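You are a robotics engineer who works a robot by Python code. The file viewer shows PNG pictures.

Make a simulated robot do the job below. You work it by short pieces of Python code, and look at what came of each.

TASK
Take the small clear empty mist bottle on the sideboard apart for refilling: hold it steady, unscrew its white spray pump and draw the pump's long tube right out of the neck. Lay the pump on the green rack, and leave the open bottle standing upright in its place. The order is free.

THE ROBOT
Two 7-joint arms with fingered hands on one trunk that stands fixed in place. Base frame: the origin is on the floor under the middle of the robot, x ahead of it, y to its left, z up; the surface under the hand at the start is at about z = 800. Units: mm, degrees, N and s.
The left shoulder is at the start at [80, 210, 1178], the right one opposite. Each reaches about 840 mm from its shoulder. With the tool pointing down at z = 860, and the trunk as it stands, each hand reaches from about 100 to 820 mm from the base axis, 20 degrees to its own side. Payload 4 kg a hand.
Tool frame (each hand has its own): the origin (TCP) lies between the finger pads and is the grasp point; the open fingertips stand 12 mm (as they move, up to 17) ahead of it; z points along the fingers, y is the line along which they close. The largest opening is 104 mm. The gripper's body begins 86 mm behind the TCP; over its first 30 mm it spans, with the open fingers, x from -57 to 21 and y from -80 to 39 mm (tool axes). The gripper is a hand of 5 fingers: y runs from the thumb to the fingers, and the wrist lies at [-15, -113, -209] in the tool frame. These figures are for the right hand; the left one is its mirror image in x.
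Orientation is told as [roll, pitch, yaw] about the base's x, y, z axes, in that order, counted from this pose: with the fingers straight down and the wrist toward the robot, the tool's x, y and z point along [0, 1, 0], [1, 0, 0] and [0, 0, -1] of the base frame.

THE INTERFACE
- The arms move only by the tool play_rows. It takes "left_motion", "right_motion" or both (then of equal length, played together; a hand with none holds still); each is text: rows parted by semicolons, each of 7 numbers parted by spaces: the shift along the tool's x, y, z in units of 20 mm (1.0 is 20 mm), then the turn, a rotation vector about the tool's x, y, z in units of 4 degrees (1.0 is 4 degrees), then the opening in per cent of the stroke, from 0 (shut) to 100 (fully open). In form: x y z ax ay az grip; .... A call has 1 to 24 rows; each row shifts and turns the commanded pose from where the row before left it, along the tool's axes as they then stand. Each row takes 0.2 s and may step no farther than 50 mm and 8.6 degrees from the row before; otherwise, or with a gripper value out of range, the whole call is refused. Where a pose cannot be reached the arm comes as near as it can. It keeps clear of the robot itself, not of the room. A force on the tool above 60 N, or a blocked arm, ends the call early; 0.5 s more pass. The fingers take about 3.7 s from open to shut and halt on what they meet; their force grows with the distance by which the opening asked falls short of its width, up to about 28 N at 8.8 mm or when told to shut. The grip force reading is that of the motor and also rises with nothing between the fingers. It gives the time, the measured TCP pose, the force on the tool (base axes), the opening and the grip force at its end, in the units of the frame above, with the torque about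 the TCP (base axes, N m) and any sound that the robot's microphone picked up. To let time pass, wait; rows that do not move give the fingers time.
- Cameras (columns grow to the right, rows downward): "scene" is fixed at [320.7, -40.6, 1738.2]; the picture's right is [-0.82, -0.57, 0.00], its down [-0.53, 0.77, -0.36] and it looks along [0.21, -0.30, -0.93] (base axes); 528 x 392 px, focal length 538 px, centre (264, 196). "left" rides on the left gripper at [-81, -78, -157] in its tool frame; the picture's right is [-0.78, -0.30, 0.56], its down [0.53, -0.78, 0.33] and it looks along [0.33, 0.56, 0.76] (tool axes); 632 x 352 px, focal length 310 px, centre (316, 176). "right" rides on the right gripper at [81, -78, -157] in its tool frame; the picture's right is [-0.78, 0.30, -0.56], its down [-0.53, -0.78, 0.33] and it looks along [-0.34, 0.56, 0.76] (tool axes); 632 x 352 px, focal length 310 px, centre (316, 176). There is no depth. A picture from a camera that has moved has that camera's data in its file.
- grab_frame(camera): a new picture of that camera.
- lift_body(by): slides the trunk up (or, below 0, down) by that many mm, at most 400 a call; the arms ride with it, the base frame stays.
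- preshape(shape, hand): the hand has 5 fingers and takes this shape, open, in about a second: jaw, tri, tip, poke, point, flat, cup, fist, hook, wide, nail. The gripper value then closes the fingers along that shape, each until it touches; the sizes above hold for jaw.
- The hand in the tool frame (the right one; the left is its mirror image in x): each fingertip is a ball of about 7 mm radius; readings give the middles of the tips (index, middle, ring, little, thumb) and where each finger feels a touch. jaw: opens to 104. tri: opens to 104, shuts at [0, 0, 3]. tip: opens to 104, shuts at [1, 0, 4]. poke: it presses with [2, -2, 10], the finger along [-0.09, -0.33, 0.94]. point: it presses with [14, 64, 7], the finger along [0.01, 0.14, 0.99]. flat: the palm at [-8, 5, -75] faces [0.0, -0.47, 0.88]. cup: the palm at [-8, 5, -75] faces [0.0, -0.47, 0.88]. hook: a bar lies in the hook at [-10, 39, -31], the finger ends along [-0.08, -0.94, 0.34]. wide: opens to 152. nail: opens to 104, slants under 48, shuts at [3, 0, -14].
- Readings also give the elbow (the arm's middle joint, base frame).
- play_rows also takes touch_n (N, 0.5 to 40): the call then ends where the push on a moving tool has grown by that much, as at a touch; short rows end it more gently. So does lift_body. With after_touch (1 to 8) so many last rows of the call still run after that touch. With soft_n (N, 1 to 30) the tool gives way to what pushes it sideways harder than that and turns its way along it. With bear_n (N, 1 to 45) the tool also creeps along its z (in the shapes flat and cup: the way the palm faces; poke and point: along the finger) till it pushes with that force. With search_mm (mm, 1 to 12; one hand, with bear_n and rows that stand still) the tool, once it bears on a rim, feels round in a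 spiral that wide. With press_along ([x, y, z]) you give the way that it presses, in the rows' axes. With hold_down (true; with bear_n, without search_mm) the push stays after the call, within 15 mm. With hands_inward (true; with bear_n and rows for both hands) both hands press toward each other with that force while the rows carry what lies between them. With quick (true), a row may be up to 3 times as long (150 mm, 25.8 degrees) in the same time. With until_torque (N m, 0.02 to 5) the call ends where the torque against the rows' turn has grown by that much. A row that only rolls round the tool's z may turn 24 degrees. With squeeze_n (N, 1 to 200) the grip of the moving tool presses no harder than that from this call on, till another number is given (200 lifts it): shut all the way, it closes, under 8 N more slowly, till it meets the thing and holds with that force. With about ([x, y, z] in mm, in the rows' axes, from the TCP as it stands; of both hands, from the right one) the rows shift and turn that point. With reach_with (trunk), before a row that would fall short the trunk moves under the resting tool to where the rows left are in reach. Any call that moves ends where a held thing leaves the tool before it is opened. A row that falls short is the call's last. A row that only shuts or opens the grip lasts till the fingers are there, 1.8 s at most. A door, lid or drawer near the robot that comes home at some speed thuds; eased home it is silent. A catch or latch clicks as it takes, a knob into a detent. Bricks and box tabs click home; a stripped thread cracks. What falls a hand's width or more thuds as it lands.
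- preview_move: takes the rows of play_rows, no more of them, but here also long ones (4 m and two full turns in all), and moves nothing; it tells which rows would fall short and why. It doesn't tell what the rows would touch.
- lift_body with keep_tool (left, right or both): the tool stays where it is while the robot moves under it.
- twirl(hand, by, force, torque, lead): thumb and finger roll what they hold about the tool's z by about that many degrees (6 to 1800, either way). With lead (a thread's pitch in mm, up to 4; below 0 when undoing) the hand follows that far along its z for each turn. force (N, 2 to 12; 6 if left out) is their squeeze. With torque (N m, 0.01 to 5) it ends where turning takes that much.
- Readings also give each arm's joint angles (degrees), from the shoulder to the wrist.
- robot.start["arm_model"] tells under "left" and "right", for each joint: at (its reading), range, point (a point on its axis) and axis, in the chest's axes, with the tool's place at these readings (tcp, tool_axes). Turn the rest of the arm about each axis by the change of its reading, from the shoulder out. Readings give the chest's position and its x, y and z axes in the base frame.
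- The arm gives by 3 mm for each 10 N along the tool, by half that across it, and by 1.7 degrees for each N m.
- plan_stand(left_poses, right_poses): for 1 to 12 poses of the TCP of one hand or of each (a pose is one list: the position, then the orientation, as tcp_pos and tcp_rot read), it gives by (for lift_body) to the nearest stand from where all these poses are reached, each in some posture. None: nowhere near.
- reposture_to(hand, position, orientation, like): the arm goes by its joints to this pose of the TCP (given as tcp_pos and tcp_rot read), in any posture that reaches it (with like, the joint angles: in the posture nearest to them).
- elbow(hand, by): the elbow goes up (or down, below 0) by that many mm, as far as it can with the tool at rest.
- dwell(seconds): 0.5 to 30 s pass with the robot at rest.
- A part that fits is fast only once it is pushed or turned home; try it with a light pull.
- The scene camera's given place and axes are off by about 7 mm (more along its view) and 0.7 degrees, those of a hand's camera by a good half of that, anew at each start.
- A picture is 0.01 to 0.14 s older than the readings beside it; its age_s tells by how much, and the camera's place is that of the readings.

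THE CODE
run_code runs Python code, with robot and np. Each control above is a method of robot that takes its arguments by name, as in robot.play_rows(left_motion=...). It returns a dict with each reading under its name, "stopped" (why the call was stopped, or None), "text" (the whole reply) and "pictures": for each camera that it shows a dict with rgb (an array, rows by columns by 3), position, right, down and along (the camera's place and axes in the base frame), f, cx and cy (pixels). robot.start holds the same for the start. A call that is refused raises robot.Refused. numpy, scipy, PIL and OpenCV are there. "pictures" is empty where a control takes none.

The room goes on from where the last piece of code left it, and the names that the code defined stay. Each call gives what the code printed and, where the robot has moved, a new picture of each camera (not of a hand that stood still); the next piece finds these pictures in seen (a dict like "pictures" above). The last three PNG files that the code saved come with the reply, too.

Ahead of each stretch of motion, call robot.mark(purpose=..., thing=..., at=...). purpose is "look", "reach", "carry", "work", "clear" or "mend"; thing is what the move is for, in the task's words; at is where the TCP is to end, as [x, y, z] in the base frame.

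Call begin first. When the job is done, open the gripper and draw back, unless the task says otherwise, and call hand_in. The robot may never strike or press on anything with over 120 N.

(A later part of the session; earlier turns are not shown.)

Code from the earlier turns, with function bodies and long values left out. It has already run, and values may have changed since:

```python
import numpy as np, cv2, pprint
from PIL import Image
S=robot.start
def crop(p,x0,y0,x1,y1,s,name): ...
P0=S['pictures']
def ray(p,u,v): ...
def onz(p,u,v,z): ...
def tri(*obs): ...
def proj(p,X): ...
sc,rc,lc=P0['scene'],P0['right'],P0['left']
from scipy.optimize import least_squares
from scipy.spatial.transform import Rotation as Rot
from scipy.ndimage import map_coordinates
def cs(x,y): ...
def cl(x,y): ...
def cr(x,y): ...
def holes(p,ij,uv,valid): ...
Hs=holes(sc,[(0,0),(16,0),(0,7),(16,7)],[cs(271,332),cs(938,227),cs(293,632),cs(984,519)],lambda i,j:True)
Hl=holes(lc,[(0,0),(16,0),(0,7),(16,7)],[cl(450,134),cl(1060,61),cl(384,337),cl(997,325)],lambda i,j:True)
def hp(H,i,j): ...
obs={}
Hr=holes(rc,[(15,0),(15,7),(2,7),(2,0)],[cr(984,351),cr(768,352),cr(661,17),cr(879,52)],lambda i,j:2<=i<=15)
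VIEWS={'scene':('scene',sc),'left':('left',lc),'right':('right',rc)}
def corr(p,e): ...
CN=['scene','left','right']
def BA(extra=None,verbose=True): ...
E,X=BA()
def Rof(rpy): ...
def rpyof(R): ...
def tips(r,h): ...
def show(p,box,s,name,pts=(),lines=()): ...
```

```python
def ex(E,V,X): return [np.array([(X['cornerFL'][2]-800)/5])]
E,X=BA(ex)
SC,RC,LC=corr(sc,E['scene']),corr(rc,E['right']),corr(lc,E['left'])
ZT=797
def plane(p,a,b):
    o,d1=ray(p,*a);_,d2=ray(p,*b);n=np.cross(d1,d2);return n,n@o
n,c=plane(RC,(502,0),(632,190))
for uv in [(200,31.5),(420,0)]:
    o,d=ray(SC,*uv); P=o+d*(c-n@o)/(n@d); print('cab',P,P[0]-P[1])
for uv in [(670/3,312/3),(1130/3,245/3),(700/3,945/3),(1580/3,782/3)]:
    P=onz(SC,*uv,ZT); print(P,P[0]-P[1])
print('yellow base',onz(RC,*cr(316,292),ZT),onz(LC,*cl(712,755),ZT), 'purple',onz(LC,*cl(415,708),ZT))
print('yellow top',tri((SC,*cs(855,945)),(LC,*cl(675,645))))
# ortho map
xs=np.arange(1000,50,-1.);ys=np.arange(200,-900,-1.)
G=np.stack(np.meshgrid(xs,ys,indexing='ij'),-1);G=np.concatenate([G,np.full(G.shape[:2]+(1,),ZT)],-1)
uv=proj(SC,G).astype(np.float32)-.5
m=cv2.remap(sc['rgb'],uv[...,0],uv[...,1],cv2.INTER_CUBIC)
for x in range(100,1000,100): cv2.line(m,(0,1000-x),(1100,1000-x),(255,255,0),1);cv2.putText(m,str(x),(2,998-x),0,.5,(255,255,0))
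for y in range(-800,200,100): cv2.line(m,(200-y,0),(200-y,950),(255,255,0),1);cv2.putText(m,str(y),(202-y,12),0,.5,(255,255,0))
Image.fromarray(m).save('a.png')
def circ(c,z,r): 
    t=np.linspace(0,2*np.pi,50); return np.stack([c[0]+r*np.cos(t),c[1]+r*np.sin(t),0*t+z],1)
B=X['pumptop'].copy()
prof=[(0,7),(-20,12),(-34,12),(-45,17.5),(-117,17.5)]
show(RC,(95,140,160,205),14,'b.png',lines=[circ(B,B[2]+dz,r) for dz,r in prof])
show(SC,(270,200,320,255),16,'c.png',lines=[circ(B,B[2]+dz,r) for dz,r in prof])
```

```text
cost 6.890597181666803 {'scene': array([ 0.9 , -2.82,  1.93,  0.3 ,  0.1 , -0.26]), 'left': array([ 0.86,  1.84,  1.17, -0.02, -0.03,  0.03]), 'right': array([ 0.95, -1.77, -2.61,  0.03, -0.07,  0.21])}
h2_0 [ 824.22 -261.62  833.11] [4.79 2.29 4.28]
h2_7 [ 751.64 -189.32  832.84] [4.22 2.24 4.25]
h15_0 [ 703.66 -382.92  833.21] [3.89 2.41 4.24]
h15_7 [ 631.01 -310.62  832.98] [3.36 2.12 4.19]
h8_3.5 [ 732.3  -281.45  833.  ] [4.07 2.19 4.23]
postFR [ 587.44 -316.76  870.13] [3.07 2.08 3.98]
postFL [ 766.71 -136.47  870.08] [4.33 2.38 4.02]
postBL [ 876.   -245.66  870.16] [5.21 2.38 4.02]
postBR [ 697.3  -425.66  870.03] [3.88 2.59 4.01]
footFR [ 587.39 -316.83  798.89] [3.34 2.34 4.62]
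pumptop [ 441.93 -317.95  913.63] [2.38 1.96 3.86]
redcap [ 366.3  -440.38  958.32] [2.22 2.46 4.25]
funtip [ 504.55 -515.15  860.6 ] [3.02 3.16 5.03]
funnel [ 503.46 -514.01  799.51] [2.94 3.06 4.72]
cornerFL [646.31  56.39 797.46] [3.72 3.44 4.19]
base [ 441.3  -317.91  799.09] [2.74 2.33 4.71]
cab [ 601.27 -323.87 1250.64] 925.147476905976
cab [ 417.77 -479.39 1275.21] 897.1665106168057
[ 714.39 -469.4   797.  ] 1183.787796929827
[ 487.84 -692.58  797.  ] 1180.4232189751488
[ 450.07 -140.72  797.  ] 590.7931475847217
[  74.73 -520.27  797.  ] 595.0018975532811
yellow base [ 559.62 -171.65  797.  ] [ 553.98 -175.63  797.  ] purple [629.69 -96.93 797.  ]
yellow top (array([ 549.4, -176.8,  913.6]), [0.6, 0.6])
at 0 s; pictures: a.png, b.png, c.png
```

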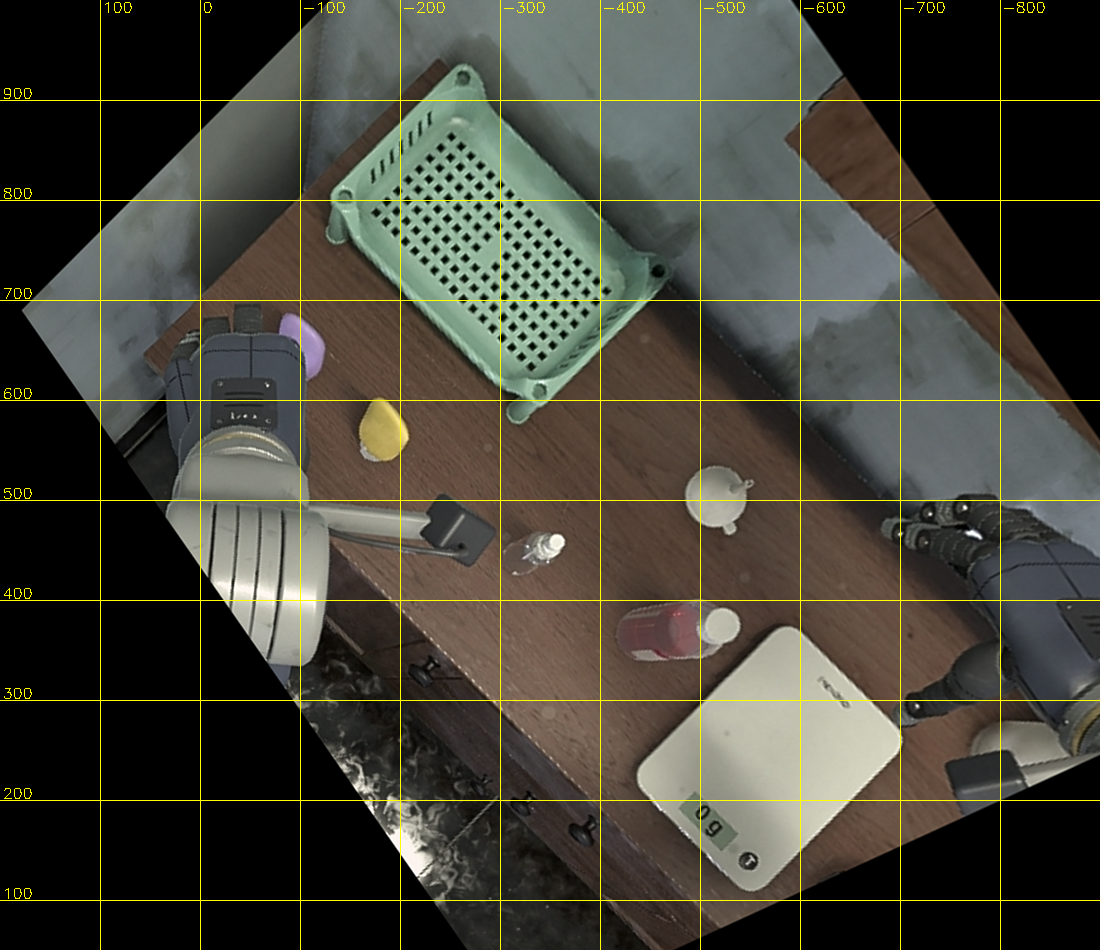

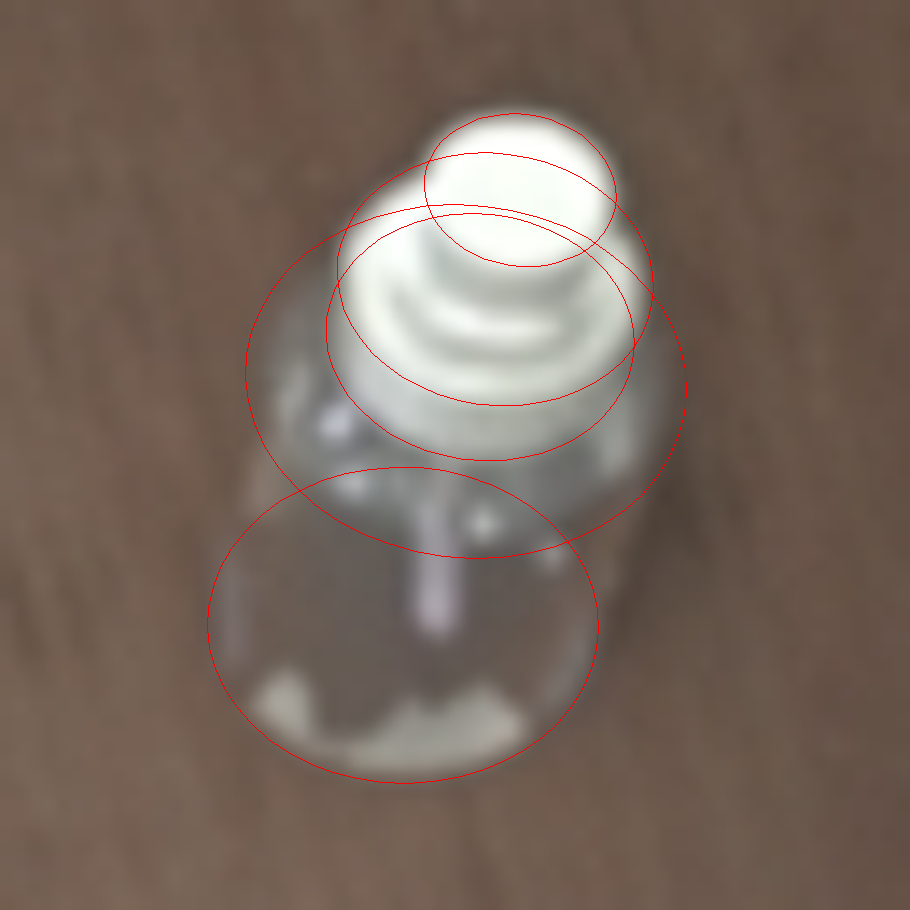

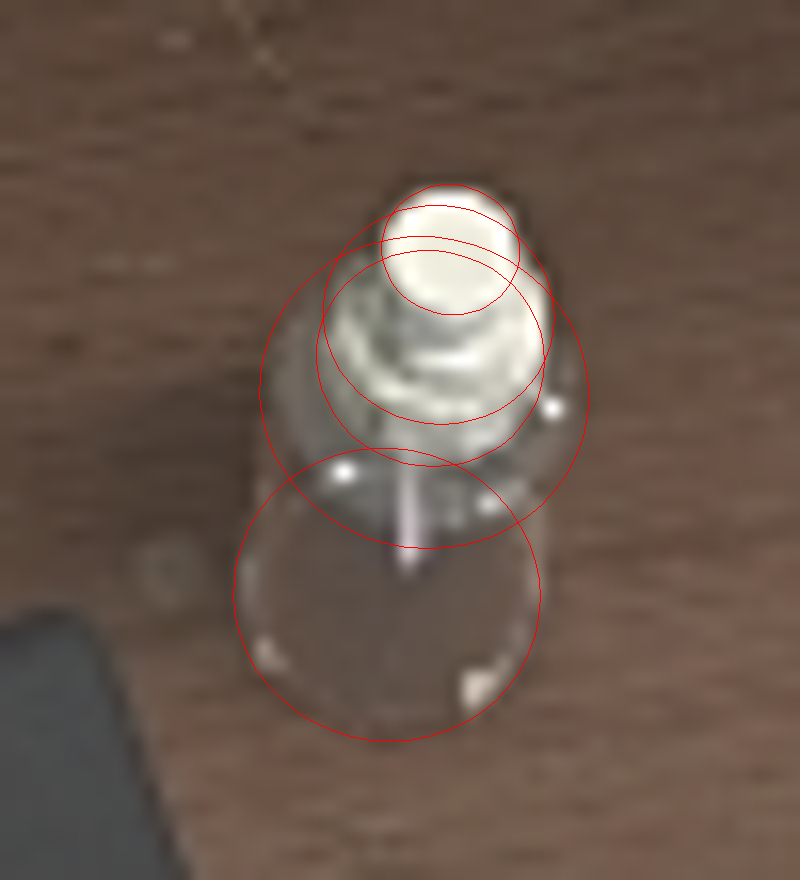

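```python
from scipy.spatial.transform import Slerp
def pose(r,h): return np.array(r[h+'_tcp_pos'],float),Rof(r[h+'_tcp_rot'])
def side(h,a,s):
    a,s=np.radians([a,s]); z=np.array([np.cos(a)*np.cos(s),np.sin(a)*np.cos(s),-np.sin(s)])
    y=np.array([-np.sin(a),np.cos(a),0])*(1 if h=='left' else -1)
    return np.stack([np.cross(y,z),y,z],1)
def rows(p0,R0,L):
    out=[];p,R=np.array(p0,float),R0
    for q,Q,g in L:
        d=R.T@(q-p); w=np.degrees(Rot.from_matrix(R.T@Q).as_rotvec())
        assert np.linalg.norm(d)<=50 and np.linalg.norm(w)<=8.6,(d,w)
        out.append(' '.join(f'{v:.4f}' for v in [*(d/20),*(w/4)])+f' {g:.1f}'); p,R=q,Q
    return '; '.join(out)
def path(p0,R0,p1,R1,n,g0,g1,via=(),ease=.6,rot_span=(0,1)):
    C=[np.array(c,float) for c in [p0,*via,p1]]; sl=Slerp([0,1],Rot.from_matrix([R0,R1])); L=[]
    for k in range(1,n+1):
        u=k/n; t=(1-ease)*u+ease*(3*u*u-2*u**3); D=C
        while len(D)>1: D=[a*(1-t)+b*t for a,b in zip(D,D[1:])]
        tr=float(np.clip((t-rot_span[0])/(rot_span[1]-rot_span[0]),0,1))
        L.append((D[0],sl(tr).as_matrix(),g0+(g1-g0)*u))
    return L
AM=S['arm_model']
def fk(h,q,r=S):
    m=AM[h];R=np.eye(3);t=np.zeros(3);pts=[]
    for a,p,q0,qq in zip(m['axis'],m['point'],m['at'],q):
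        pts.append(R@p+t); Q=Rot.from_rotvec(np.array(a)*np.radians(qq-q0)).as_matrix(); t=t+R@(np.array(p)-Q@p); R=R@Q
    C=np.array(r['chest axes']).T;c=np.array(r['chest position'])
    return C@(R@m['tcp']+t)+c,C@R@np.array(m['tool_axes']).T,np.array(pts)@C.T+c
def ik(h,p,R,q0,r=S):
    lo,hi=np.array(AM[h]['range']).T
    def f(q):
        a,b,_=fk(h,q,r); return np.r_[a-p,200*Rot.from_matrix(b.T@R).as_rotvec(),.02*(q-q0)]
    s=least_squares(f,np.clip(q0,lo+.01,hi-.01),bounds=(lo,hi)); return s.x,np.linalg.norm(s.fun[:6])
RL=side('left',-75,18); GL=np.array([441.7,-318,848.])
RR=Rof([0,0,35]); GR=np.array([441.9,-318,889.])
preL=GL-RL[:,2]*65+[0,0,8]; preR=GR+[0,0,75]
LL=path(*pose(S,'left'),preL,RL,16,100,75,via=[[420,-150,960]])
LR=path(*pose(S,'right'),preR,RR,16,100,50,via=[[435,-330,1090]])
print(rpyof(RL),preL)
print(robot.preview_move(left_motion=rows(*pose(S,'left'),LL+path(preL,RL,GL,RL,4,75,75)),right_motion=rows(*pose(S,'right'),LR+path(preR,RR,GR,RR,4,50,50)))['text'])
for h,L in (('left',LL+[(GL,RL,0)]),('right',LR+[(GR,RR,0),(GR+[0,0,115],RR,0),(np.array([705,-305,860.]),side('right',35,35),0)])):
    q=np.array(S[h+'_joint angles'])
    for i,(p,R,g) in enumerate(L):
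        q,e=ik(h,p,R,q)
        if i%4==3 or i>15: P=fk(h,q)[2];print(h,q.round(),round(e,1),'elbow',P[3].round(),'wrist',P[5].round())
print(robot.plan_stand(left_poses=[[*GL,*rpyof(RL)]],right_poses=[[*GR,0,0,35],[*(GR+[0,0,115]),0,0,35],[705,-305,860,*rpyof(side('right',35,35))]]))
```

```text
[-72.   0.  15.] [ 425.7  -258.29  876.09]
every row is in reach
left fingertips at the last pose, as now bent (base frame): [[499.0, -306.0, 854.0], [499.0, -302.0, 837.0], [497.0, -293.0, 822.0], [488.0, -272.0, 814.0], [385.0, -334.0, 848.0]]
right fingertips at the last pose, as now bent (base frame): [[486.0, -279.0, 886.0], [497.0, -293.0, 885.0], [506.0, -307.0, 889.0], [513.0, -320.0, 908.0], [394.0, -351.0, 886.0]]
left [ -63.   59.   26.   98.  -41. -106.   20.] 0.0 elbow [ 183.  -15. 1007.] wrist [ 337.  -34. 1265.]
left [-77.  36.  37. 105. -25. -80.  46.] 0.0 elbow [105.  50. 925.] wrist [ 299.  -35. 1137.]
left [-88.  19.  42.  95. -24. -44.  79.] 0.0 elbow [ 68. 126. 889.] wrist [ 273.  -60. 1007.]
left [-97.  20.  53.  80. -44. -19. 108.] 0.0 elbow [ 52. 120. 893.] wrist [263. -91. 926.]
left [-90.  33.  52.  60. -77. -12. 132.] 0.1 elbow [ 65.  59. 919.] wrist [ 279. -151.  898.]
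right [  77.   72.  -31.  103.   76. -113.    1.] 0.0 elbow [ 132. -485. 1071.] wrist [ 276. -443. 1331.]
right [  72.   65.  -38.  107.   73. -107.   -3.] 0.0 elbow [ 151. -465. 1036.] wrist [ 315. -408. 1282.]
right [  70.   55.  -45.  107.   70. -101.  -14.] 0.0 elbow [ 148. -439.  996.] wrist [ 344. -394. 1219.]
right [ 71.  49. -50. 105.  68. -97. -24.] 0.0 elbow [ 136. -421.  972.] wrist [ 358. -395. 1173.]
right [ 76.  38. -57. 103.  59. -90. -34.] 0.0 elbow [ 106. -384.  934.] wrist [ 358. -395. 1098.]
right [  69.   56.  -46.  104.   72. -100.  -20.] 0.0 elbow [ 152. -439.  998.] wrist [ 358. -395. 1213.]
right [ 27.  31. -21.  68.  11. -34.  67.] 0.0 elbow [ 199. -280.  911.] wrist [ 493. -315.  968.]
{'stopped': None, 'text': 'by: -100.0', 'by': -100.0, 'pictures': {}}
at 0 s; pictures: scene
```

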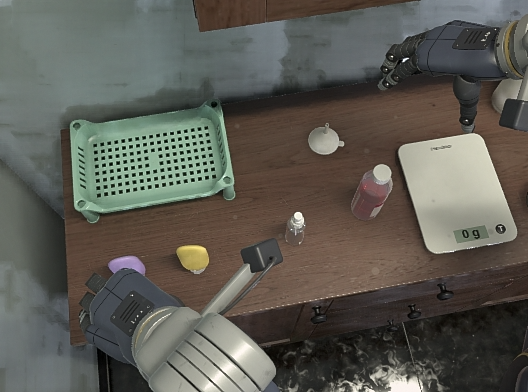

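```python
print(robot.plan_stand(left_poses=[[*GL,*rpyof(RL)]])['by'])
for a in(-90,-60,-50):
  for s in (18,25): print('L',a,s,robot.plan_stand(left_poses=[[*GL,*rpyof(side('left',a,s))]])['by'])
print(robot.plan_stand(right_poses=[[*GR,0,0,35],[*(GR+[0,0,115]),0,0,35]])['by'])
for a in (0,20,45,70):
  for s in (20,35,50):
    R=side('right',a,s); p=np.array([715,-298,860.])
    q,e=ik('right',p,R,np.array([27,45,-30,68,11,-34,67.])); P=fk('right',q)[2]
    print(a,s,robot.plan_stand(right_poses=[[*p,*rpyof(R)]])['by'],q.round(),P[3].round(),P[5].round())
```

```text
-100.0
L -90 18 -100.0
L -90 25 -100.0
L -60 18 -100.0
L -60 25 -100.0
L -50 18 -200.0
L -50 25 -200.0
0.0
0 20 -100.0 [ 17.  34. -38.  58. -53. -53. 161.] [ 224. -266.  920.] [ 513. -185.  917.]
0 35 -100.0 [ 14.  39. -32.  59. -37. -62. 137.] [ 246. -261.  933.] [ 535. -185.  968.]
0 50 -100.0 [ 12.  48. -32.  53. -24. -73. 123.] [ 283. -263.  963.] [ 569. -185. 1011.]
20 20 -100.0 [  9.  25.  -4.  65. -36. -20. 117.] [ 188. -229.  898.] [ 487. -260.  917.]
20 35 0.0 [ 19.  32. -22.  67. -22. -41. 105.] [ 212. -264.  913.] [ 507. -253.  968.]
20 50 -100.0 [ 20.  41. -29.  63. -14. -58.  97.] [ 249. -280.  940.] [ 539. -241. 1011.]
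45 20 -100.0 [ 32.  33. -23.  56.  68. -23.  18.] [ 199. -294.  915.] [ 492. -360.  918.]
45 35 -100.0 [ 35.  37. -33.  61.  35. -32.  50.] [ 211. -316.  929.] [ 508. -345.  968.]
45 50 -100.0 [ 31.  43. -33.  62.  19. -47.  57.] [ 238. -317.  946.] [ 532. -321. 1011.]
70 20 -200.0 [ 25.  52.  11.  23.  72. -58. -21.] [ 284. -302.  978.] [ 539. -449.  917.]
70 35 -200.0 [ 28.  50.  -7.  37.  64. -54.  -6.] [ 270. -312.  969.] [ 547. -428.  968.]
70 50 -100.0 [ 30.  51. -22.  44.  52. -52.   8.] [ 268. -326.  975.] [ 558. -396. 1011.]
at 0 s; pictures: scene
```

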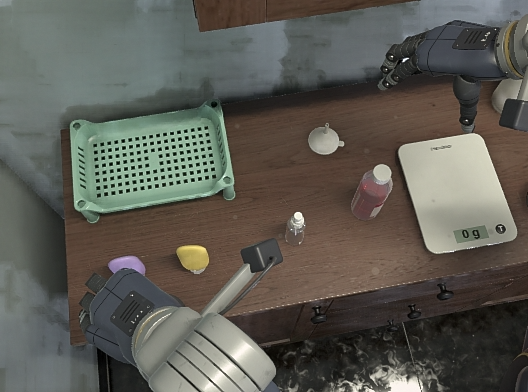

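```python
def longrows(p0,R0,L):
    out=[];p,R=np.array(p0,float),R0
    for q,Q,g in L:
        d=R.T@(q-p); w=np.degrees(Rot.from_matrix(R.T@Q).as_rotvec())
        out.append(' '.join(f'{v:.4f}' for v in [*(d/20),*(w/4)])+f' {g:.1f}'); p,R=q,Q
    return '; '.join(out)
for a in (0,20,45):
  for s in (20,35,50):
    R=side('right',a,s); p=np.array([715,-298,855.])
    L=[(preR,RR,50),(GR,RR,50),(GR+[0,0,115],RR,50),(p+[0,0,90],R,50),(p,R,50)]
    print(a,s,robot.preview_move(right_motion=longrows(*pose(S,'right'),L))['text'].split('right fingertips')[0])
```

```text
0 20 every row is in reach

0 35 every row is in reach

0 50 every row is in reach

20 20 every row is in reach

20 35 every row is in reach

20 50 every row is in reach

45 20 every row is in reach

45 35 every row is in reach

45 50 every row is in reach
at 0 s; pictures: scene
```

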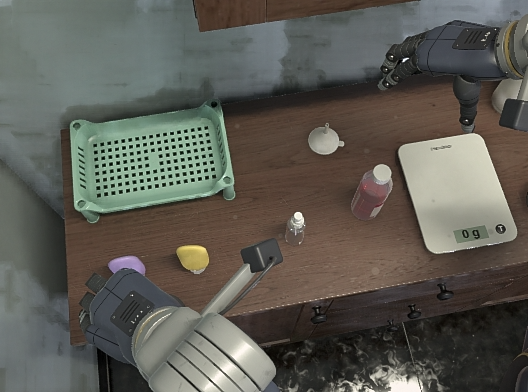

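```python
robot.mark(purpose='reach',thing='white spray pump',at=[round(v,1) for v in preR])
r=robot.preshape(shape='tip',hand='right'); print(r['text'])
def grab(c): return robot.grab_frame(camera=c)['pictures'][c]
show(corr(grab('scene'),E['scene']),(360,20,528,150),8,'a.png',[np.r_[t,7] for t in tips(r,'right')])
show(corr(grab('right'),E['right']),(230,100,480,352),4,'b.png',[np.r_[t,7] for t in tips(r,'right')])
```

```text
time: 0.9
left_tcp_pos: [478.2, -56.2, 1132.0]
left_tcp_rot: [0.0, 0.2, 0.0]
left_contact_force: [0.2, -0.4, 0.3]
left_ft_torque: [-0.01, 0.01, 0.0]
left_gripper_width: 103.8
left_gripper_force: 0.1
left_shape: jaw
left_fingertips: [[-6.1, 57.5, 3.0], [11.9, 58.1, 4.3], [28.2, 60.2, -0.1], [42.8, 57.0, -18.5], [-0.4, -59.0, 1.9]]
left_joint angles: [-55.1, 72.5, 18.5, 86.3, -48.6, -115.5, 6.5]
left_elbow: [234.9, -22.5, 1071.8]
right_tcp_pos: [360.1, -460.3, 1145.8]
right_tcp_rot: [0.1, 0.2, 0.0]
right_contact_force: [0.9, 0.3, 0.2]
right_ft_torque: [-0.03, -0.03, -0.05]
right_gripper_width: 103.3
right_gripper_force: 0.0
right_shape: tip
right_fingertips: [[-0.5, 57.6, 4.1], [-9.1, -3.7, -41.8], [-24.8, -8.4, -51.1], [-35.7, -8.8, -55.1], [-0.2, -59.0, 2.1]]
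right_joint angles: [82.2, 75.9, -27.8, 99.4, 76.7, -115.4, 0.5]
right_elbow: [110.4, -493.5, 1083.8]
trunk travel left (down, up): [-553.0, 287.0]
chest position: [1.8, -1.9, 1177.7]
chest axes: [[1.0, 0.0, -0.0019], [0.0, 1.0, 0.0021], [0.0019, -0.0021, 1.0]]
at 1 s; pictures: scene, a.png, b.png
```

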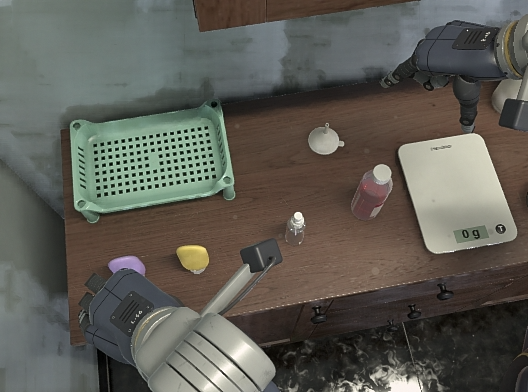

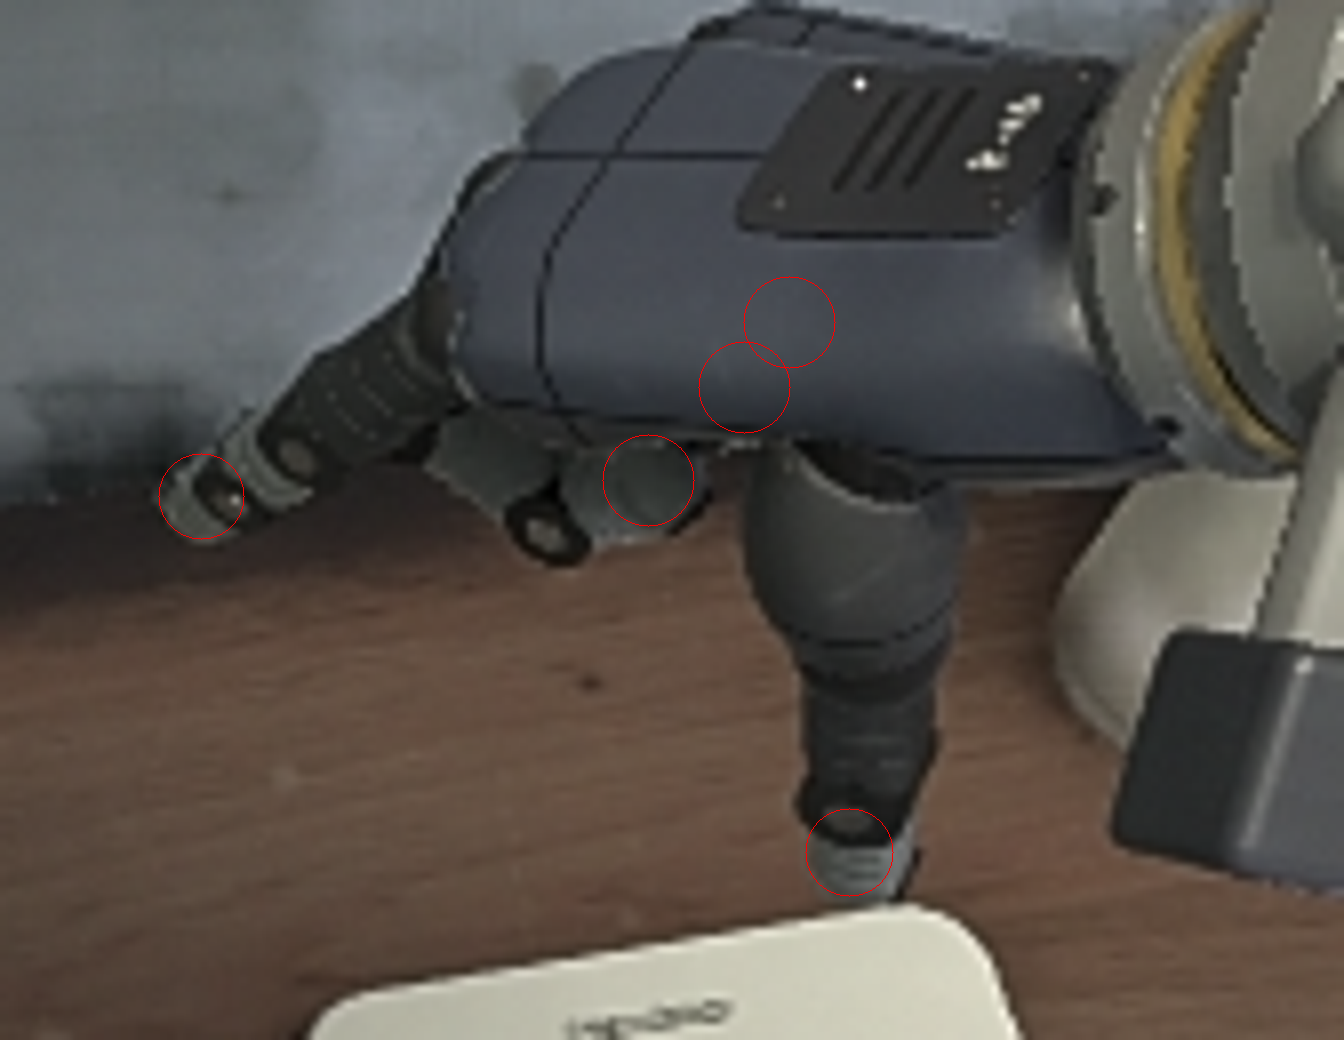

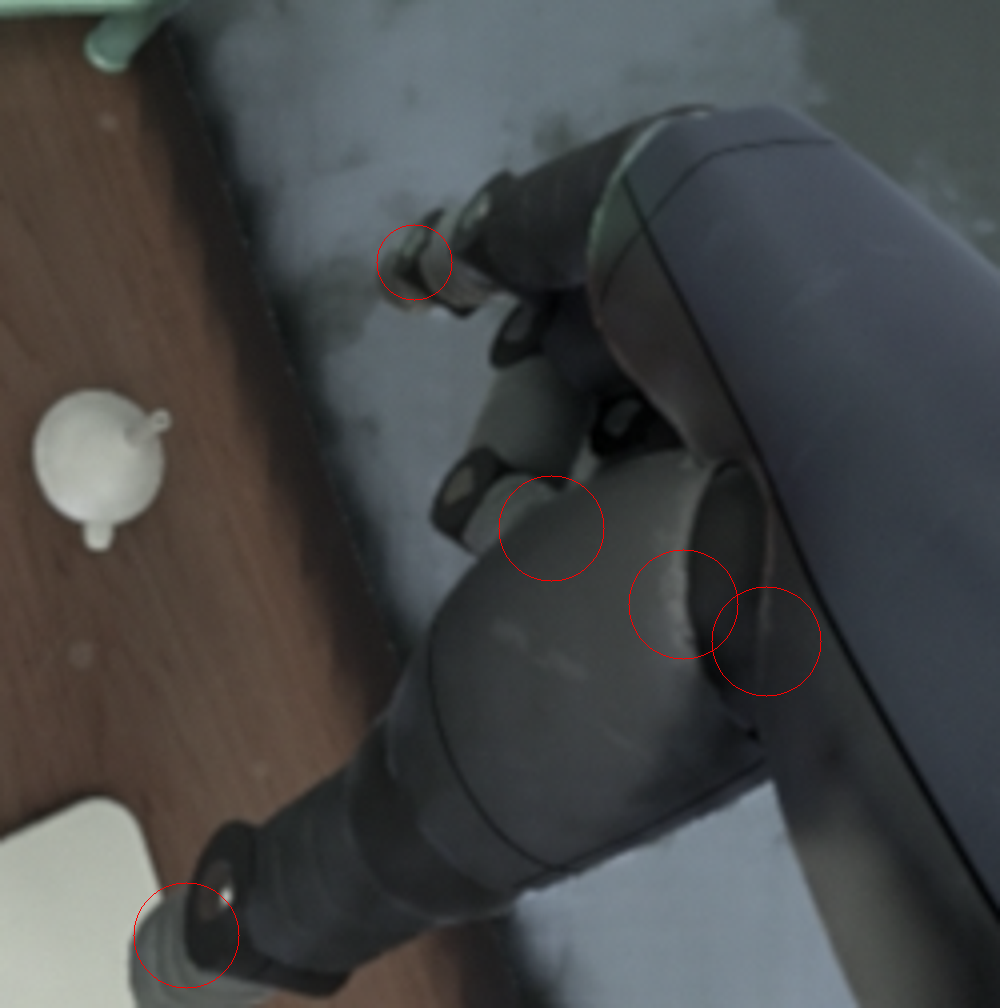

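```python
s1=corr(grab('scene'),E['scene']); r1=corr(grab('right'),E['right'])
p,R=pose(r,'right')
P,e=tri((s1,360+542/8,20+533/8),(r1,230+458/4,100+(485-14)/4)); print(R.T@(P-p),e)
o,d=ray(r1,230+515/4,100+(330-14)/4); o=R.T@(o-p); d=R.T@d
for x in (-1,-3): print(o+d*(x-o[0])/d[0])
P,e=tri((s1,360+297/8,20+458/8),(r1,230+478/4,100+(213-14)/4)); print('index PIP',R.T@(P-p),e)
```

```text
[ -3.46   6.21 -25.63] [0.3, 0.3]
[ -1.    30.13 -32.41]
[ -3.    32.79 -29.31]
index PIP [ 12.26  42.68 -34.53] [0.0, 0.0]
at 1 s; pictures: none, as the robot has not moved
```

```python
RR=side('right',110,78); print(rpyof(RR))
preR=GR+[0,0,70]
LL=path(*pose(r,'left'),preL,RL,16,100,72,via=[[420,-150,960]])
LR=path(*pose(r,'right'),preR,RR,16,100,42,via=[[425,-335,1070]])
ml,mr=rows(*pose(r,'left'),LL),rows(*pose(r,'right'),LR)
t=robot.preview_move(left_motion=ml,right_motion=mr)['text'];print(t)
if t.startswith('every'):
    robot.mark(purpose='reach',thing='small clear mist bottle',at=[round(v,1) for v in GL])
    r=robot.play_rows(left_motion=ml,right_motion=mr);print(r['text'])
    P1={c:grab(c) for c in CN}
    prof=[(0,7),(-22,11.3),(-35,11.3),(-45,16.5),(-116,16.5)]
    def around(p,P,hw,hh):
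        u=proj(p,P); return (int(u[0]-hw),int(u[1]-hh),int(u[0]+hw),int(u[1]+hh))
    for c,n in(('left','a.png'),('right','b.png')):
        q=corr(P1[c],E[c]); bx=around(q,B-[0,0,50],70,70);print(c,bx)
        show(q,bx,8,n,lines=[circ(B,B[2]+dz,rr) for dz,rr in prof])
```

```text
[12.  0. 20.]
every row is in reach
left fingertips at the last pose, as now bent (base frame): [[482.0, -247.0, 881.0], [482.0, -243.0, 864.0], [481.0, -234.0, 849.0], [472.0, -212.0, 841.0], [368.0, -275.0, 875.0]]
right fingertips at the last pose, as now bent (base frame): [[496.0, -298.0, 956.0], [444.0, -336.0, 998.0], [446.0, -354.0, 1003.0], [449.0, -365.0, 1006.0], [386.0, -338.0, 956.0]]
time: 5.5
left_tcp_pos: [425.2, -257.8, 876.3]
left_tcp_rot: [-72.1, -0.2, 15.0]
left_contact_force: [-0.3, 0.4, -0.4]
left_ft_torque: [-0.04, 0.02, -0.01]
left_gripper_width: 76.2
left_gripper_force: 0.1
left_shape: jaw
left_fingertips: [[-5.8, 44.7, 2.9], [10.7, 44.9, 4.3], [27.0, 45.7, -0.1], [43.7, 46.9, -14.8], [-0.3, -45.3, 3.5]]
left_joint angles: [-93.0, 17.6, 44.7, 80.9, -47.0, -21.3, 114.6]
left_elbow: [63.5, 134.8, 887.5]
right_tcp_pos: [442.7, -318.9, 959.1]
right_tcp_rot: [11.8, -0.2, 20.0]
right_contact_force: [-0.5, -0.4, -0.6]
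right_ft_torque: [-0.01, -0.01, 0.05]
right_gripper_width: 43.2
right_gripper_force: 0.1
right_shape: tip
right_fingertips: [[-0.3, 28.5, 4.1], [-9.2, -4.2, -46.5], [-25.5, -7.0, -55.0], [-36.3, -8.4, -62.3], [-0.1, -30.8, 3.4]]
right_joint angles: [79.3, 53.4, -59.9, 103.9, 73.8, -87.7, -6.8]
right_elbow: [104.5, -442.9, 993.1]
left joints allow a turn about the tool's z of: [10.0, -210.0]
right joints allow a turn about the tool's z of: [170.0, -160.0]
trunk travel left (down, up): [-553.0, 287.0]
chest position: [1.3, -1.8, 1177.9]
chest axes: [[1.0, 0.0, -0.0016], [0.0, 1.0, 0.0016], [0.0016, -0.0016, 1.0]]
left (302, 170, 442, 310)
right (201, 193, 341, 333)
at 5 s; pictures: scene, right, left, a.png, b.png
```

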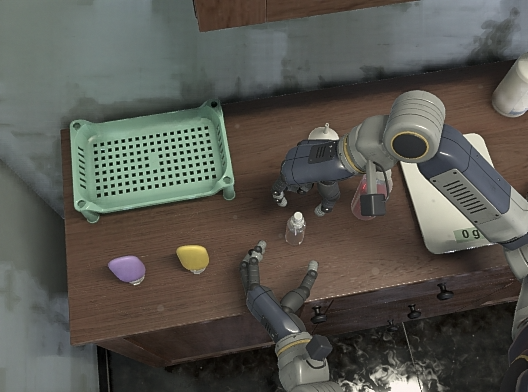

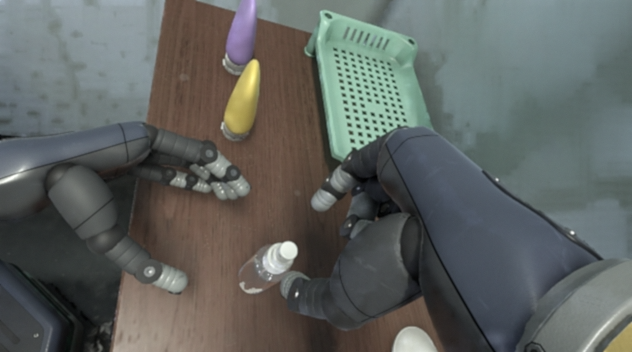

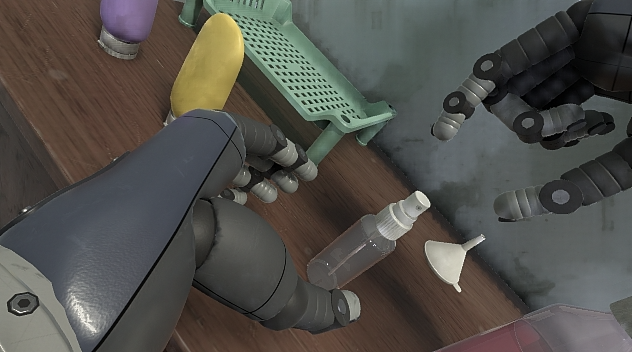

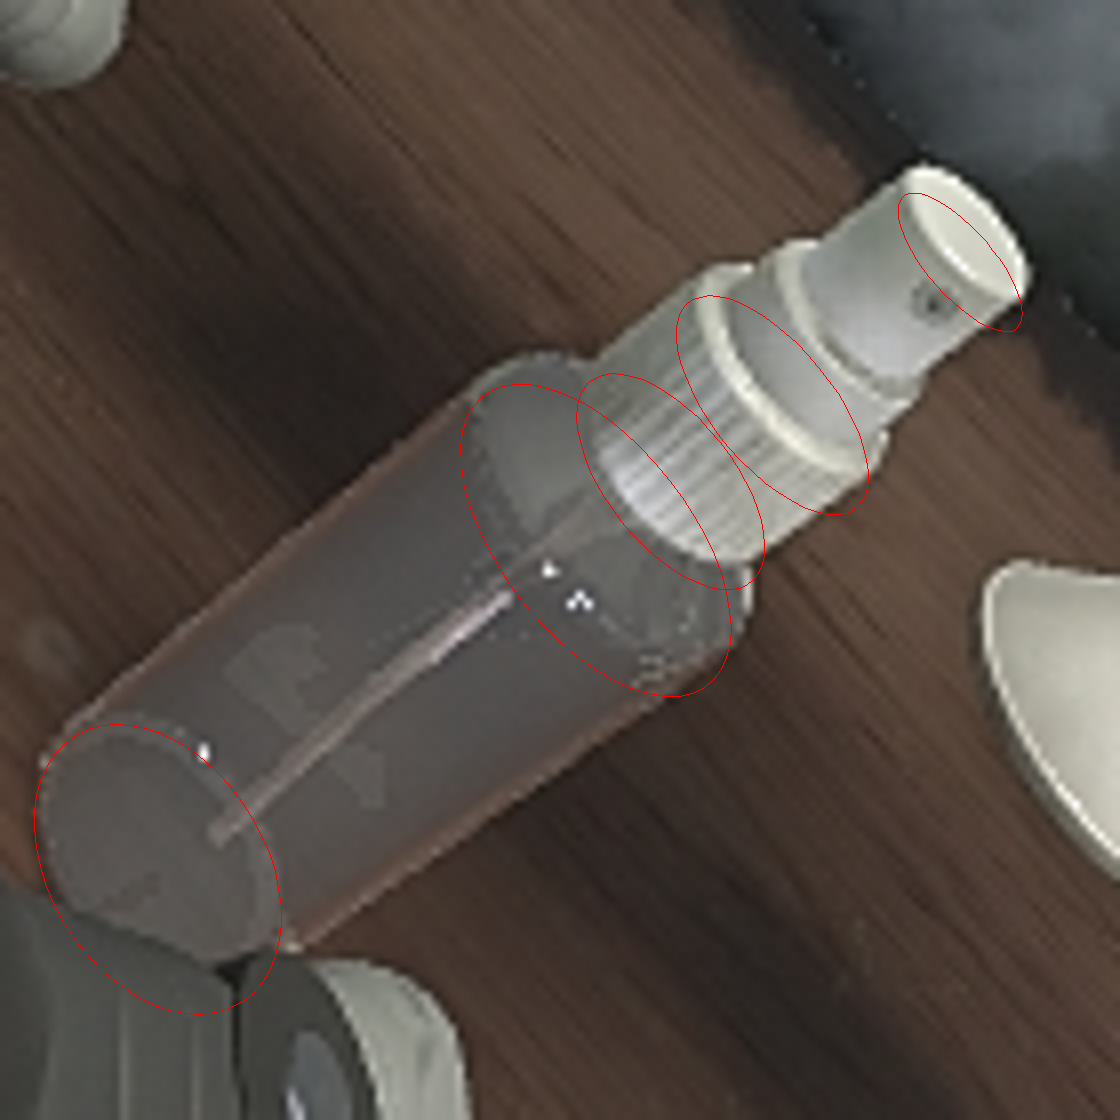

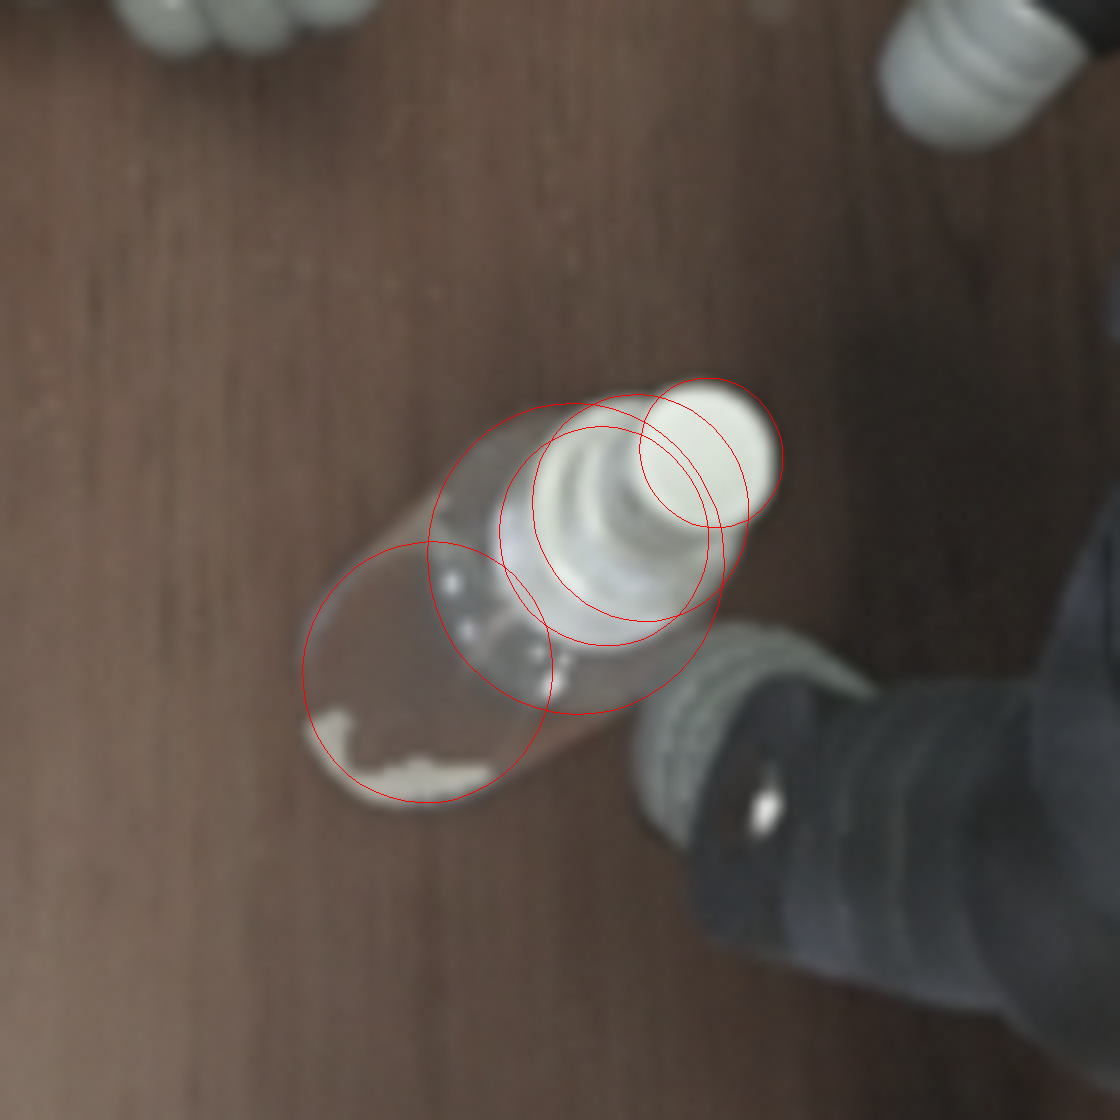

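```python
q=corr(P1['left'],E['left'])
show(q,(300,40,632,300),4,'a.png',[np.r_[t,7] for t in tips(r,'right')]+[X[k] for k in('postFR','postBR','funtip','funnel')])
q=corr(P1['right'],E['right'])
show(q,(120,0,440,320),4,'b.png',[np.r_[t,7] for t in tips(r,'left')]+[np.r_[t,7] for t in tips(r,'right')]+[X[k] for k in('postFL','postBL','h2_0','h2_7','cornerFL')])
q=corr(P1['scene'],E['scene'])
show(q,(230,160,350,300),9,'c.png',[np.r_[t,7] for t in tips(r,'left')]+[np.r_[t,7] for t in tips(r,'right')])
```

```text
at 5 s; pictures: a.png, b.png, c.png
```

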